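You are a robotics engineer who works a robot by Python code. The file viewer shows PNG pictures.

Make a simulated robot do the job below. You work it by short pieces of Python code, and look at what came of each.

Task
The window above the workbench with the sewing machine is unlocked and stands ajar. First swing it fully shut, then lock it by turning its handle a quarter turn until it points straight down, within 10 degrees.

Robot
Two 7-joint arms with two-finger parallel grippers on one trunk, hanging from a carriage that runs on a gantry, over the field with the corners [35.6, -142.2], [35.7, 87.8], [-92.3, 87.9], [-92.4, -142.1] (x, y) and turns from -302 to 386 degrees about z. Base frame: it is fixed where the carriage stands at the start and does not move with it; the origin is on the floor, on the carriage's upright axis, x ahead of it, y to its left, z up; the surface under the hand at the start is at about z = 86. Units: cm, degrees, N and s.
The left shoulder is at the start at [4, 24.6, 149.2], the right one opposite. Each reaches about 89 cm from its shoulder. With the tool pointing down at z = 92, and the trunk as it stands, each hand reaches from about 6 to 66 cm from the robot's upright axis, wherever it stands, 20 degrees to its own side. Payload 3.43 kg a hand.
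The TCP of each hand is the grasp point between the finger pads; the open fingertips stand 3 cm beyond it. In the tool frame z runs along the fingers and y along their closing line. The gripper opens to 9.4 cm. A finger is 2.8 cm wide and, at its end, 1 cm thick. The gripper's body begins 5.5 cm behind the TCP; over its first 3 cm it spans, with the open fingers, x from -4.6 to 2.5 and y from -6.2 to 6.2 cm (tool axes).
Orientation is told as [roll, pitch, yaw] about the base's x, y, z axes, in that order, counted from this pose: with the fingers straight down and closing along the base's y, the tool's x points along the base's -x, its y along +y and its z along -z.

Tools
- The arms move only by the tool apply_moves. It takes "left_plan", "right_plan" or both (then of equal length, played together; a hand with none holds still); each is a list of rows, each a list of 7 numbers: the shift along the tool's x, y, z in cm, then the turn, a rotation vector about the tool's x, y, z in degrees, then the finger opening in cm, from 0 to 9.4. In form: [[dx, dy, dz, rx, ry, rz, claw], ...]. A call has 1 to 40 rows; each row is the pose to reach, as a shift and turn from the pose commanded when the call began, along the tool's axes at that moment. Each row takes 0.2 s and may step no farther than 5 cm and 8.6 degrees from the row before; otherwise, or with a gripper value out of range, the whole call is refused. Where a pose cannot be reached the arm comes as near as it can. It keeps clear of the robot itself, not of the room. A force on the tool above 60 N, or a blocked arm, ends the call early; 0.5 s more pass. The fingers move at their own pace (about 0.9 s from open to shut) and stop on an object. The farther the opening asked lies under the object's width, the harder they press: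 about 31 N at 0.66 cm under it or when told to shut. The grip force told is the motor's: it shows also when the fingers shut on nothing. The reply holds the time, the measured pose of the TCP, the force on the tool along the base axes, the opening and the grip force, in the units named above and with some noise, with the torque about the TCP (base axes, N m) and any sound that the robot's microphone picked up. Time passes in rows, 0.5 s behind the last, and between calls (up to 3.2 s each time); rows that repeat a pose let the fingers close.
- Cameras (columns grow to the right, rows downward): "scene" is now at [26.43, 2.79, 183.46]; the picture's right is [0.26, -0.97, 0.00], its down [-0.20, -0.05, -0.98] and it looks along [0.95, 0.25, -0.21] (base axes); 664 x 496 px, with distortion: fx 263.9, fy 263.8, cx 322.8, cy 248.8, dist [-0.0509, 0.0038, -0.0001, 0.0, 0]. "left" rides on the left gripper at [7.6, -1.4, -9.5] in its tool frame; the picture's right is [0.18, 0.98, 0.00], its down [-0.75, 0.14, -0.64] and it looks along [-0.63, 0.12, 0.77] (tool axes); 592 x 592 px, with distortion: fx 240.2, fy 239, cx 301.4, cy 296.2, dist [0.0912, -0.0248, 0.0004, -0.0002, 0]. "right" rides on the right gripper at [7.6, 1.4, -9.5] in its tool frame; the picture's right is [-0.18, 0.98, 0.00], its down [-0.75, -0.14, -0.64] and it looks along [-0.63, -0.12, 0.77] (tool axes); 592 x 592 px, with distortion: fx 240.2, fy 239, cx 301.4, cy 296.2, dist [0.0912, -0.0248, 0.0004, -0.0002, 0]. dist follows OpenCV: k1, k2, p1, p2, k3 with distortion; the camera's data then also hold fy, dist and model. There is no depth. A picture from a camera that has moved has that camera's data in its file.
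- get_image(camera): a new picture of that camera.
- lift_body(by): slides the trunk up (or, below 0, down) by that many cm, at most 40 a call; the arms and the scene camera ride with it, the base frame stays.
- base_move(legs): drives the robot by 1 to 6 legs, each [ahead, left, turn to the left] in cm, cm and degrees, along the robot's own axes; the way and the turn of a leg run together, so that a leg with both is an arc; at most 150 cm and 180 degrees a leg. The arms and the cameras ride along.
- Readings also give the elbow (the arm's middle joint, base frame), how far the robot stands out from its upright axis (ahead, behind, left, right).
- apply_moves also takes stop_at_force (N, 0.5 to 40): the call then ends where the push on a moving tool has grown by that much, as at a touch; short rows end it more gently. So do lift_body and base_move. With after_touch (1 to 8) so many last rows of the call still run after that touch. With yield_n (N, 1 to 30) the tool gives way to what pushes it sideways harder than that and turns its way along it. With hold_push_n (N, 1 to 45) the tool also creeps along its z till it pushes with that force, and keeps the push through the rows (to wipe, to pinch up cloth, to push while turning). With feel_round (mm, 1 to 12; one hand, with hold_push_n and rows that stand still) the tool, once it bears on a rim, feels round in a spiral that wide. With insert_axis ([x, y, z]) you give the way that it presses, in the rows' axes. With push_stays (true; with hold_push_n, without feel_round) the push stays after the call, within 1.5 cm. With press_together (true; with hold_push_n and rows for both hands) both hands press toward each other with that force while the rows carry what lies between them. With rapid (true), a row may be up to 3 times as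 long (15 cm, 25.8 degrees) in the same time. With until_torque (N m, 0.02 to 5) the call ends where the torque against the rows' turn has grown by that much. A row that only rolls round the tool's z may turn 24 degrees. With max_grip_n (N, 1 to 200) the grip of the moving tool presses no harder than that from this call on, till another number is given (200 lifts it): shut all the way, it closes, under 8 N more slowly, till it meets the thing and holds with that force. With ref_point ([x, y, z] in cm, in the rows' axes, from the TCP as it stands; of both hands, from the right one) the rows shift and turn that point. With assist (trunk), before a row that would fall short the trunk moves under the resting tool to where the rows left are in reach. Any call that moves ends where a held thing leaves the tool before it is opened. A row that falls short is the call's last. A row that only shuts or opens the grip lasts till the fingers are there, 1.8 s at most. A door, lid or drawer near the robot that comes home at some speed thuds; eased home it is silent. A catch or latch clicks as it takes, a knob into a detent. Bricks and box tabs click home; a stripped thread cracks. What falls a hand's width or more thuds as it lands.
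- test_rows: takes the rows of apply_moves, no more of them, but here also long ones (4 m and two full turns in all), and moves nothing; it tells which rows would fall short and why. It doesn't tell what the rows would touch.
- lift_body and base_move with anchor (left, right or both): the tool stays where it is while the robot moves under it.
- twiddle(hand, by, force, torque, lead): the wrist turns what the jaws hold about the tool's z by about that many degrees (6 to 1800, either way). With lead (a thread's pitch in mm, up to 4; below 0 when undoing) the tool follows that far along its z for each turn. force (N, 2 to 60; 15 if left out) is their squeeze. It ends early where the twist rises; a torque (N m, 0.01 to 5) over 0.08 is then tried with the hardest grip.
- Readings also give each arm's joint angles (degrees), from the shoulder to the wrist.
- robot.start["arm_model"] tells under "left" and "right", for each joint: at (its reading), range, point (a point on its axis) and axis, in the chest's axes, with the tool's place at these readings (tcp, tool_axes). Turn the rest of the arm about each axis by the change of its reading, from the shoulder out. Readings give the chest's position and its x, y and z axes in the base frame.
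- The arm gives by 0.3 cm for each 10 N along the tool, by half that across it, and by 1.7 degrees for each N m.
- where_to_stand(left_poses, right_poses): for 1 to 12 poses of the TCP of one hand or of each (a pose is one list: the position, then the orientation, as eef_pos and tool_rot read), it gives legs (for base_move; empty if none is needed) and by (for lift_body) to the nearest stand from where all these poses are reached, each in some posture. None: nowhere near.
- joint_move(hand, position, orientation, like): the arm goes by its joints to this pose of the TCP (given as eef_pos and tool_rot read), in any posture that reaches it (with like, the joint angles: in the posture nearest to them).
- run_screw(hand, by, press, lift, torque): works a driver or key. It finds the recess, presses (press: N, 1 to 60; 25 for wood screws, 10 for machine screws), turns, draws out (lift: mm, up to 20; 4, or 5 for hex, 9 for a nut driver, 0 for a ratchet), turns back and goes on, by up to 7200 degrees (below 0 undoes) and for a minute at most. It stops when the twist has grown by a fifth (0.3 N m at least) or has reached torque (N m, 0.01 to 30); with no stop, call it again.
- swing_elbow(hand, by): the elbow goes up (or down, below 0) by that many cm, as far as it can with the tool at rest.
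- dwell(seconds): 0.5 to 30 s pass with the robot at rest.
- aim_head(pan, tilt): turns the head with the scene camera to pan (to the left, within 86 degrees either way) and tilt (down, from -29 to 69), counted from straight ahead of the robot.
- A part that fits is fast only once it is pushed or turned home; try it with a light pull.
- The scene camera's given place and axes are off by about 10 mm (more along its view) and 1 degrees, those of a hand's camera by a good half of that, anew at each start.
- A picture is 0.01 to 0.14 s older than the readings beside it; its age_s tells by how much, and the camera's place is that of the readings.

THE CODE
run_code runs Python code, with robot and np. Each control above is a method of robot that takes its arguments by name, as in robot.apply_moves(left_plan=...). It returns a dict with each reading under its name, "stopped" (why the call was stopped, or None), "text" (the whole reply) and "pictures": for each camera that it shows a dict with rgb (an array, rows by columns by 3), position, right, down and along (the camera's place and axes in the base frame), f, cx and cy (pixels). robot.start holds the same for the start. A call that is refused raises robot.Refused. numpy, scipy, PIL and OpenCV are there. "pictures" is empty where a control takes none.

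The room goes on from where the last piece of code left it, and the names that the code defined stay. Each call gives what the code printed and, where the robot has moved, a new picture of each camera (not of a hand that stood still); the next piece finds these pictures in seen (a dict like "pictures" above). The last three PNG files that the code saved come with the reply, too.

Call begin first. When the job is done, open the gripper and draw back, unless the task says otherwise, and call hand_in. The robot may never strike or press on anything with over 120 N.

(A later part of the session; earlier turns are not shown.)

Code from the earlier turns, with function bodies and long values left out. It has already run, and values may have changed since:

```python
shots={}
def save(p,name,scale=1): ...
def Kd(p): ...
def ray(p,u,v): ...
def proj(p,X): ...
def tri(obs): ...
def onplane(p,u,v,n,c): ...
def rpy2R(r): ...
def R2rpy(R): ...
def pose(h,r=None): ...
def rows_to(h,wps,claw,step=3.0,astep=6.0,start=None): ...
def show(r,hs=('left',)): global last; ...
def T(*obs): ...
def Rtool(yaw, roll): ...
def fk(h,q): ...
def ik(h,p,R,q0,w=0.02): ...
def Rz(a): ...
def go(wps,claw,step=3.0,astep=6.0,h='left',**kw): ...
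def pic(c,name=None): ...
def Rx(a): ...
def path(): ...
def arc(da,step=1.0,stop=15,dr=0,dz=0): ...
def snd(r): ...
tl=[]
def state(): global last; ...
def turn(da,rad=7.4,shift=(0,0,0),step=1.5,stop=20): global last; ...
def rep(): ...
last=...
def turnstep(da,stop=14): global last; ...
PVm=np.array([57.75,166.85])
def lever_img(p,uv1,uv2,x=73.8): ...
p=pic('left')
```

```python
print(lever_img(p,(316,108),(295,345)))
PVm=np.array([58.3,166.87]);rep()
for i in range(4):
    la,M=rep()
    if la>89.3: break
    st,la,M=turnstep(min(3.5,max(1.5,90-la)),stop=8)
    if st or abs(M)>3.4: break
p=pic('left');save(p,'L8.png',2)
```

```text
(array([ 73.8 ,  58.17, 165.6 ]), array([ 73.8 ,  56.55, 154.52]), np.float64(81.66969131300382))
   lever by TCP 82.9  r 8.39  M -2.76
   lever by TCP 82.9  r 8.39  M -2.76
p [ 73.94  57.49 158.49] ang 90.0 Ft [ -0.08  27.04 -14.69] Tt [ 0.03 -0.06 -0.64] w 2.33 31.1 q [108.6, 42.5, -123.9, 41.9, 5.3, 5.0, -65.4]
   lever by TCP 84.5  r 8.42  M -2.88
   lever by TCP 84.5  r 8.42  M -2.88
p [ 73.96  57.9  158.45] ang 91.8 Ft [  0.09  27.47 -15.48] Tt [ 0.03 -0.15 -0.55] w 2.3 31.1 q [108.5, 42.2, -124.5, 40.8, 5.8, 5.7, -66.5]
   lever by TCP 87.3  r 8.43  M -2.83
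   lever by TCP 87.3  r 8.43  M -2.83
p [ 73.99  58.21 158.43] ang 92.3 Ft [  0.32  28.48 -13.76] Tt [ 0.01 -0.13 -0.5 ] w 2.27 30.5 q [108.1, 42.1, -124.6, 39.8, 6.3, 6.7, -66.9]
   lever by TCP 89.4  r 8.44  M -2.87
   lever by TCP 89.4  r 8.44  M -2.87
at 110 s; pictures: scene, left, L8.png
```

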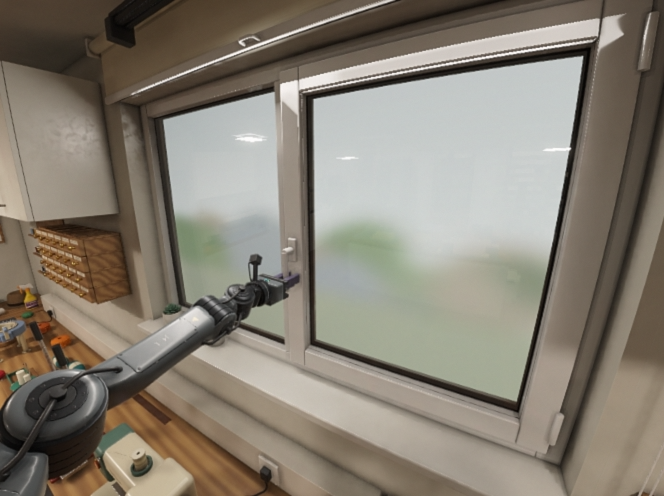

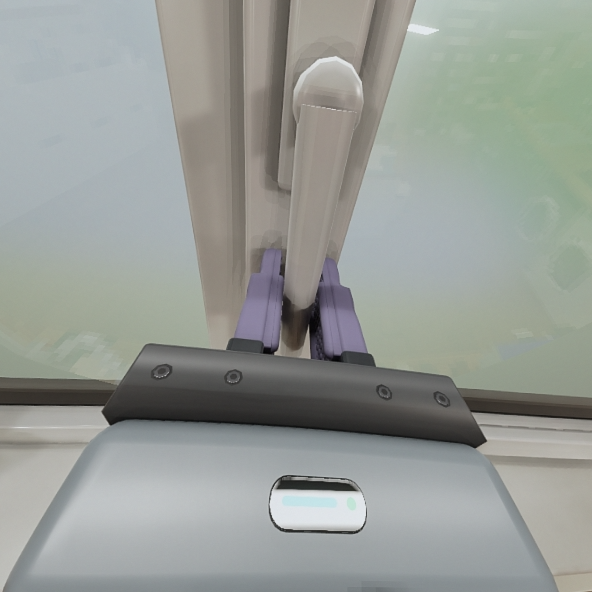

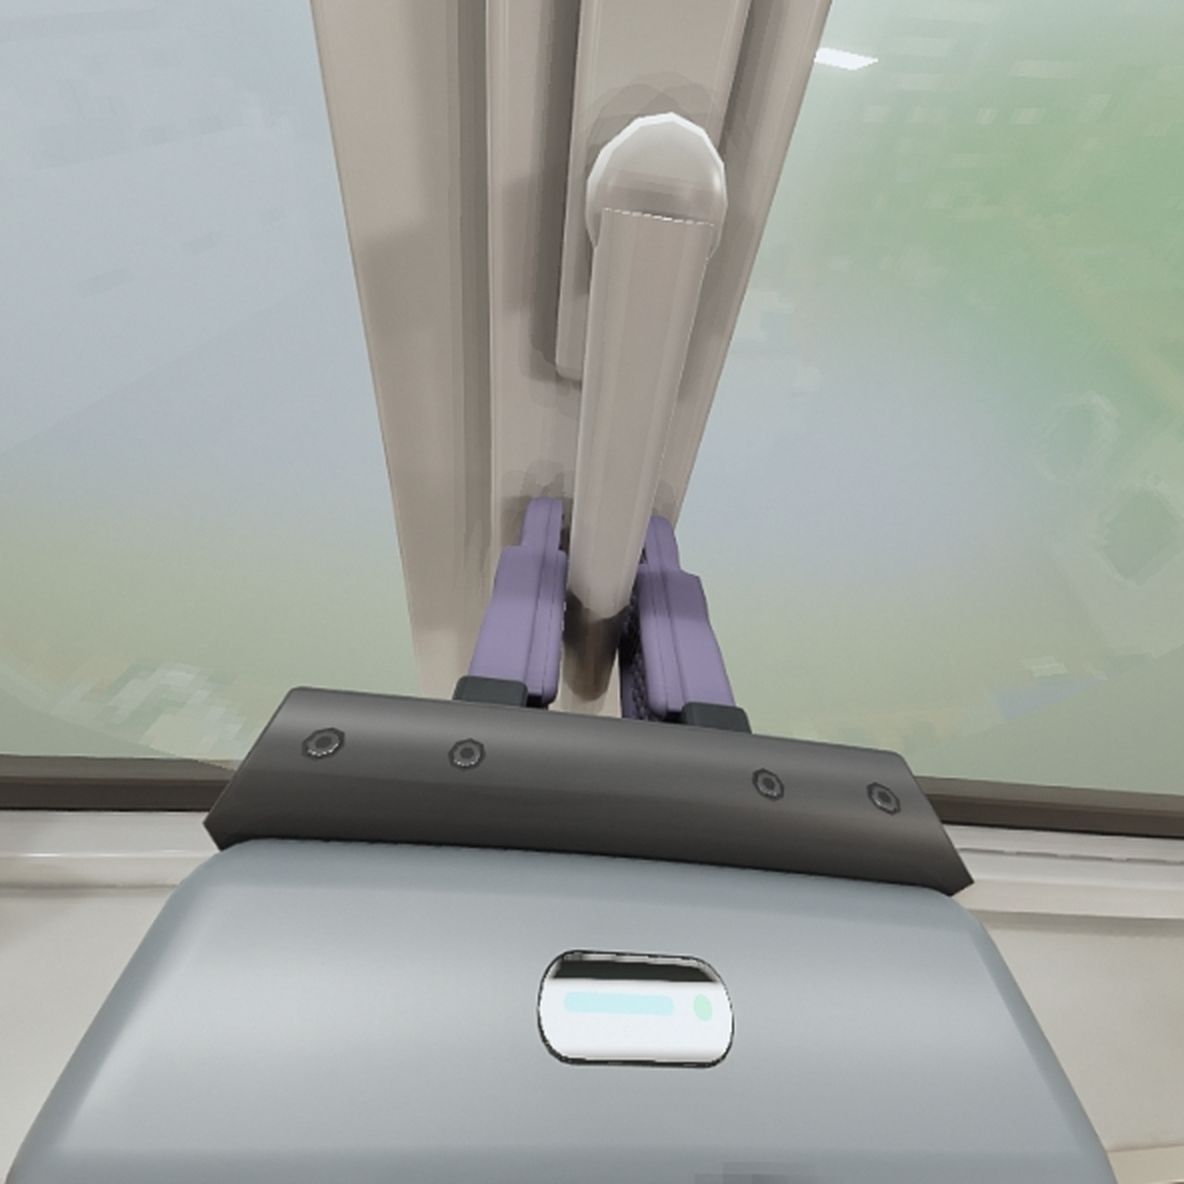

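```python
print(lever_img(p,(329,108),(294,345)))
for i in range(6):
    p_,ang,F,Tq=tl[-1]
    if np.linalg.norm(F)<3: break
    d=[float(np.clip(F[0]*0.03,-.3,.3)),float(np.clip(F[1]*0.04,-.7,.7)),float(np.clip(F[2]*0.022,-.3,.3)),0,0,float(np.clip(Tq[2]*2.5,-1.5,1.5)),0.]
    r=robot.apply_moves(left_plan=[[x/2 for x in d],d,d]);snd(r);state()
print('light pull')
r=robot.apply_moves(left_plan=[[0,0,-0.2,0,0,0,0.]]*3);snd(r);state()
```

```text
(array([ 73.8 ,  58.33, 165.76]), array([ 73.8 ,  57.98, 154.31]), np.float64(88.22615139559916))
p [ 73.96  58.21 158.43] ang 91.5 Ft [-1.08 14.8   2.62] Tt [-0.04 -0.04 -0.5 ] w 2.22 31.0 q [108.5, 42.5, -124.3, 41.1, 5.4, 5.3, -66.4]
p [ 74.    58.09 158.47] ang 90.1 Ft [-0.9   6.   -0.03] Tt [-0.07 -0.08 -0.5 ] w 2.16 30.9 q [108.4, 42.8, -123.7, 41.8, 5.2, 4.6, -65.6]
p [ 73.92  58.16 158.4 ] ang 89.2 Ft [-1.87  4.77  0.05] Tt [-0.06 -0.05 -0.35] w 2.13 30.7 q [108.6, 43.1, -123.4, 42.4, 4.7, 4.0, -65.2]
p [ 73.92  58.15 158.41] ang 88.8 Ft [-0.8   0.78  2.01] Tt [-0.02 -0.13 -0.11] w 2.13 30.9 q [108.5, 43.2, -123.2, 42.5, 4.8, 4.0, -65.0]
light pull
p [ 73.91  58.15 158.41] ang 88.9 Ft [-1.71 -0.07 10.42] Tt [ 0.   -0.11 -0.12] w 2.13 30.9 q [108.5, 43.3, -123.2, 42.7, 4.8, 3.9, -65.1]
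at 116 s; pictures: scene, left
```

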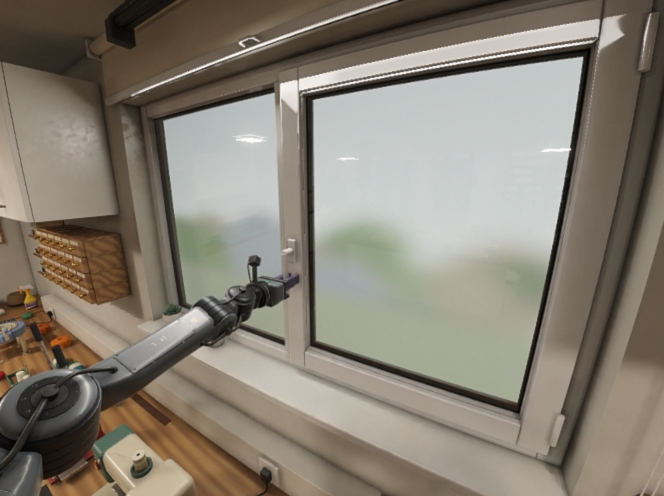

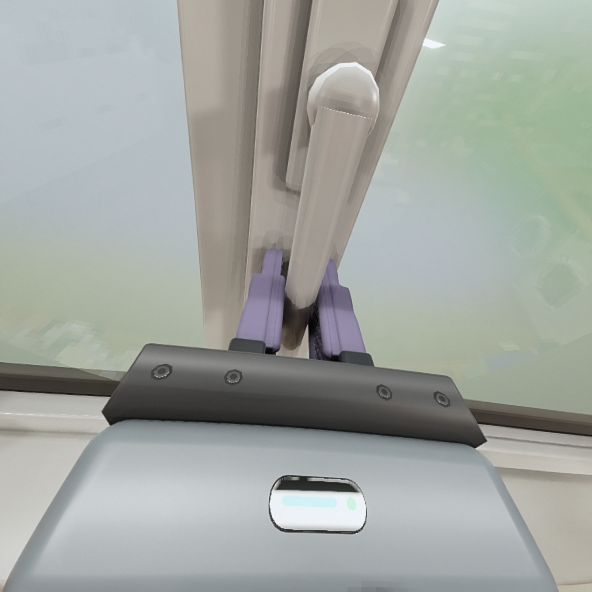

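```python
r=robot.apply_moves(left_plan=[[0,0,0.25,0,0,0,0.]]*3);snd(r);state()
r=robot.apply_moves(left_plan=[[0,0,0,0,0,0,6.0]]*4);snd(r);state()
r=robot.apply_moves(left_plan=[[0,0,-1.0*i,0,0,0,6.0] for i in range(1,9)],stop_at_force=6);snd(r);show(r)
r=robot.apply_moves(left_plan=[[0,0,-2.0*i,0,0,0,9.4] for i in range(1,5)]);snd(r);show(r)
robot.dwell(seconds=1)
p=pic('left','L9');save(p,'L9.png',2)
r=robot.base_move(legs=[[-15,0,0]]);snd(r);show(r)
r=robot.aim_head(pan=25,tilt=20)
ps=pic('scene','g');save(ps,'g.png',2)
```

```text
p [ 73.92  58.15 158.41] ang 88.9 Ft [-3.39  0.82  2.74] Tt [-0.05 -0.12 -0.15] w 2.13 31.1 q [108.4, 43.1, -123.1, 42.4, 4.9, 4.0, -65.0]
p [ 73.91  58.12 158.46] ang 88.8 Ft [ 1.   -0.08  0.09] Tt [-0.01 -0.02  0.01] w 6.02 0.0 q [108.3, 43.0, -123.0, 42.2, 4.8, 4.1, -65.0]
stopped None
left pos [65.9, 58.25, 159.01] rot [86.2, 89.1, -94.0] F [0.1, 0.7, -0.3] T [-0.01, -0.01, 0.03] w 6.02 g 0.1 q [118.0, 61.1, -121.8, 71.7, 0.5, -6.7, -74.4] elb [10.62, 59.7, 159.39]
stopped None
left pos [57.81, 58.23, 159.02] rot [88.2, 89.1, -92.1] F [0.1, 0.2, -0.8] T [0.04, -0.02, 0.0] w 9.41 g 0.0 q [124.9, 76.4, -120.2, 91.4, -5.5, -12.3, -81.1] elb [2.91, 63.46, 156.83]
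stopped None
left pos [43.19, 58.13, 159.01] rot [86.1, 89.1, -94.2] F [0.2, -0.6, 0.7] T [0.0, -0.01, 0.01] w 9.41 g 0.0 q [124.9, 76.3, -120.2, 91.3, -5.5, -12.2, -81.0] elb [-11.46, 63.38, 156.92]
at 128 s; pictures: scene, right, left, L9.png, g.png
```

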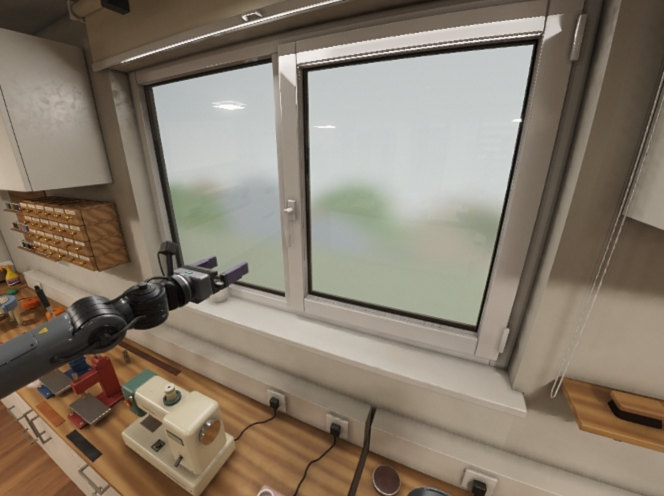

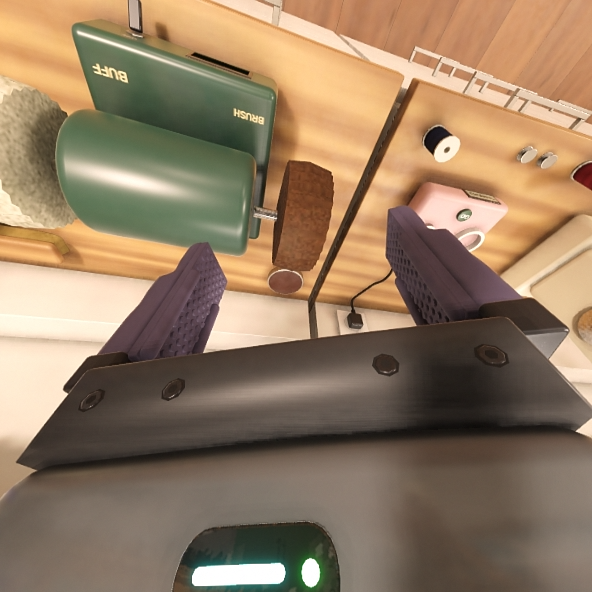

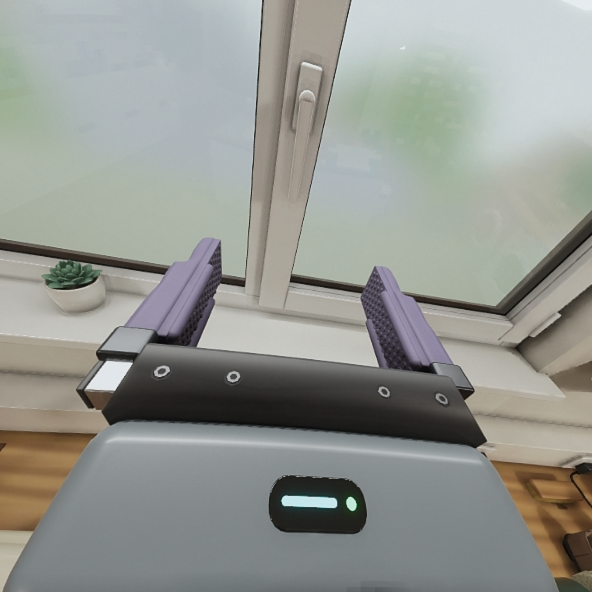

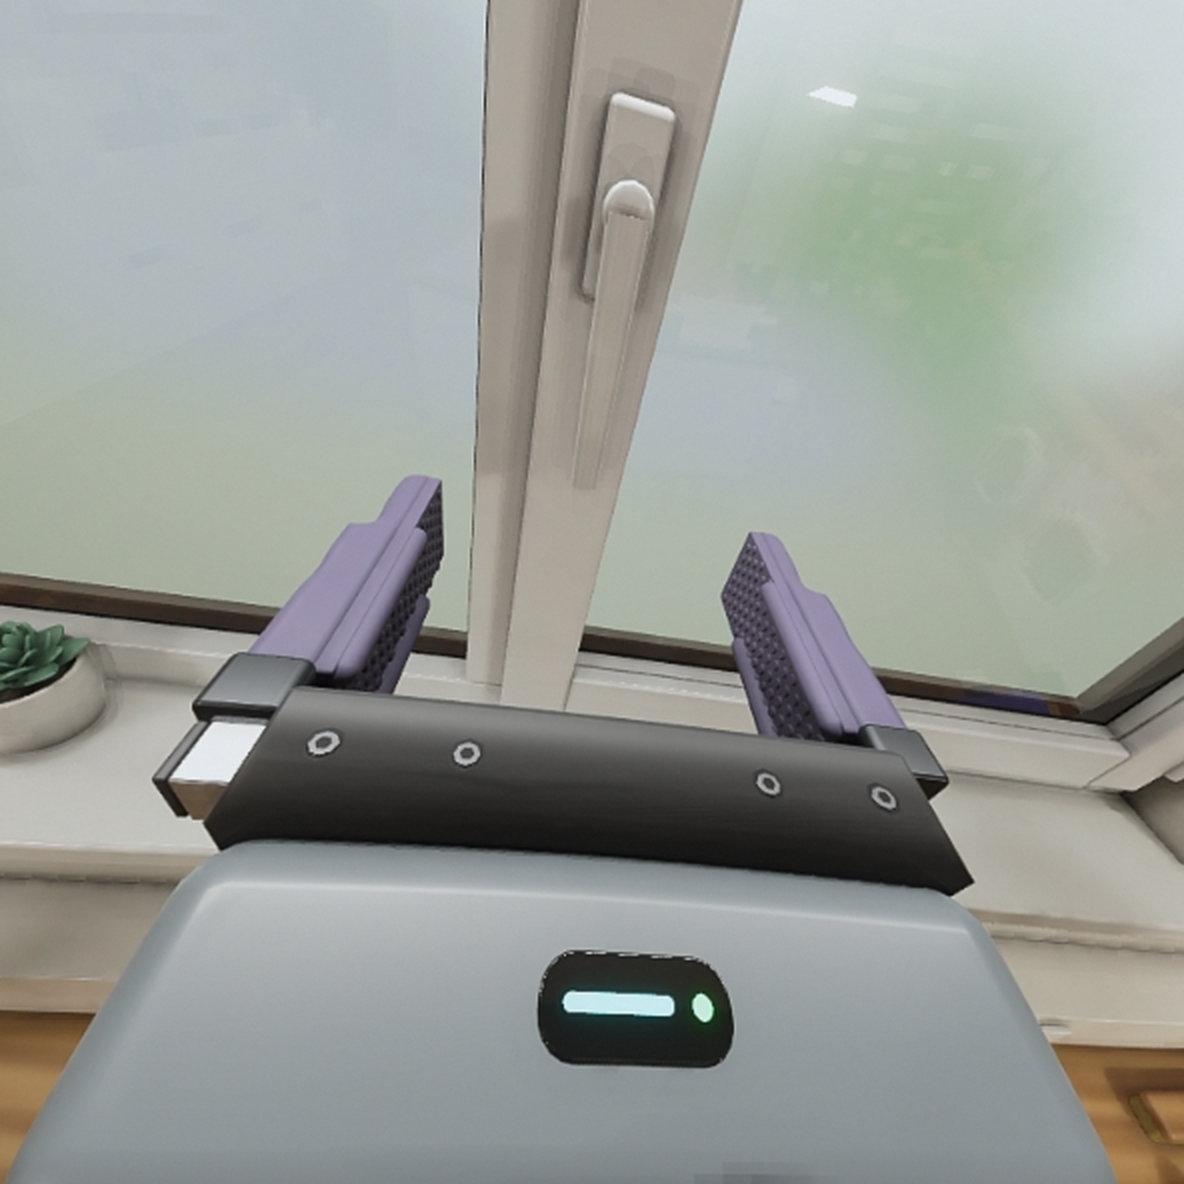

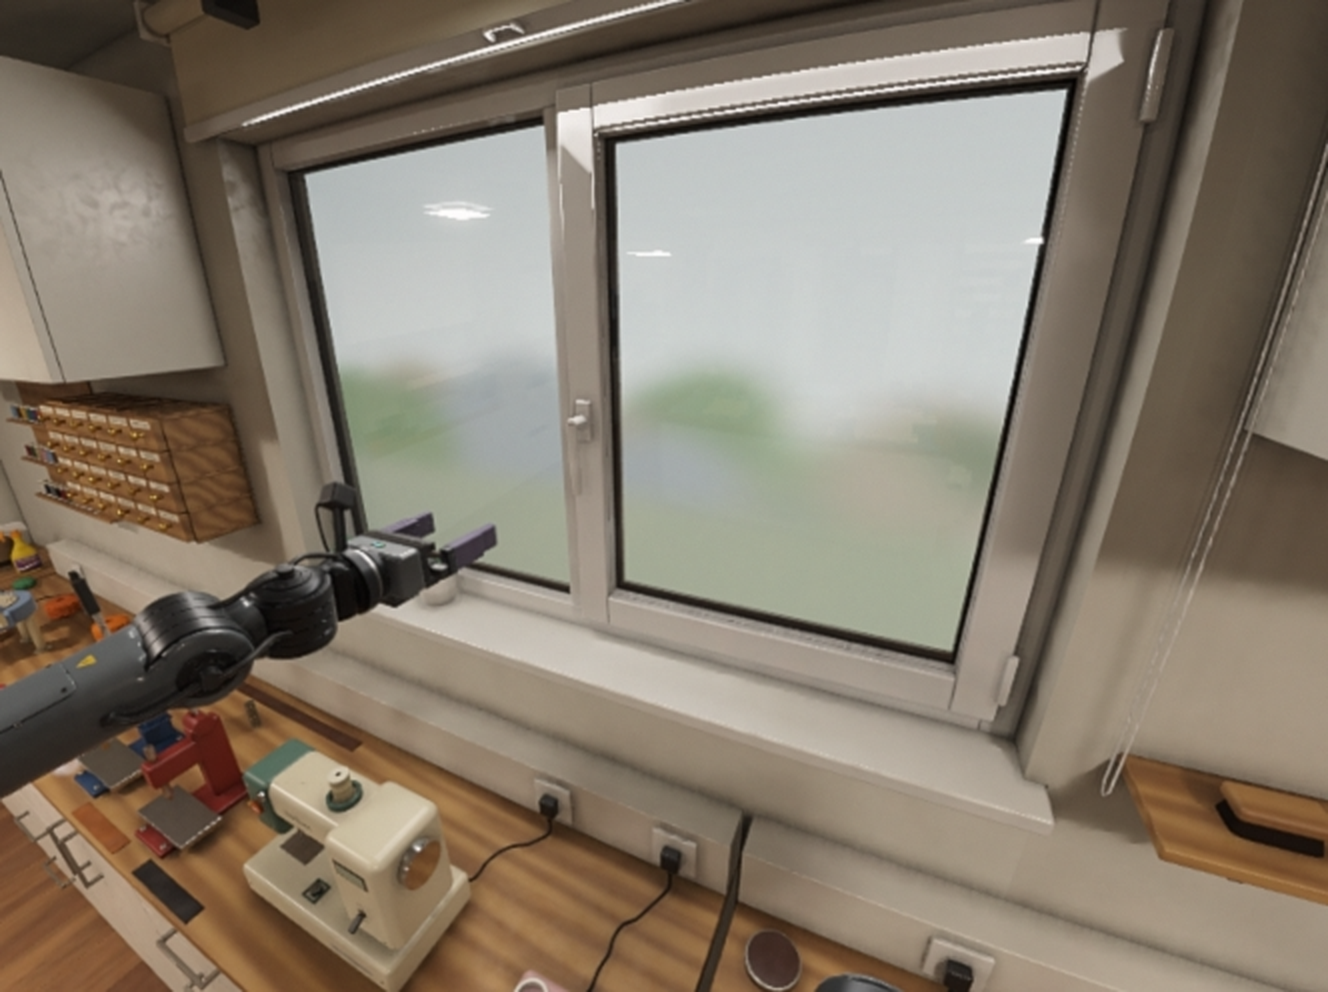

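```python
print('lever',lever_img(shots['L9'],(628/2,213/2),(585/2,486/2)))
print('stile edge (vertical reference)',lever_img(shots['L9'],(741/2,4/2),(582/2,648/2),x=78.3))
```

```text
lever (array([ 73.8 ,  58.29, 165.56]), array([ 73.8 ,  57.91, 153.38]), np.float64(88.21124592229269))
stile edge (vertical reference) (array([ 78.3 ,  55.21, 172.15]), array([ 78.3 ,  55.04, 135.11]), np.float64(89.73025908383478))
at 128 s; pictures: none, as the robot has not moved
```

Request:
hand_in()

```text
Handed in.
```

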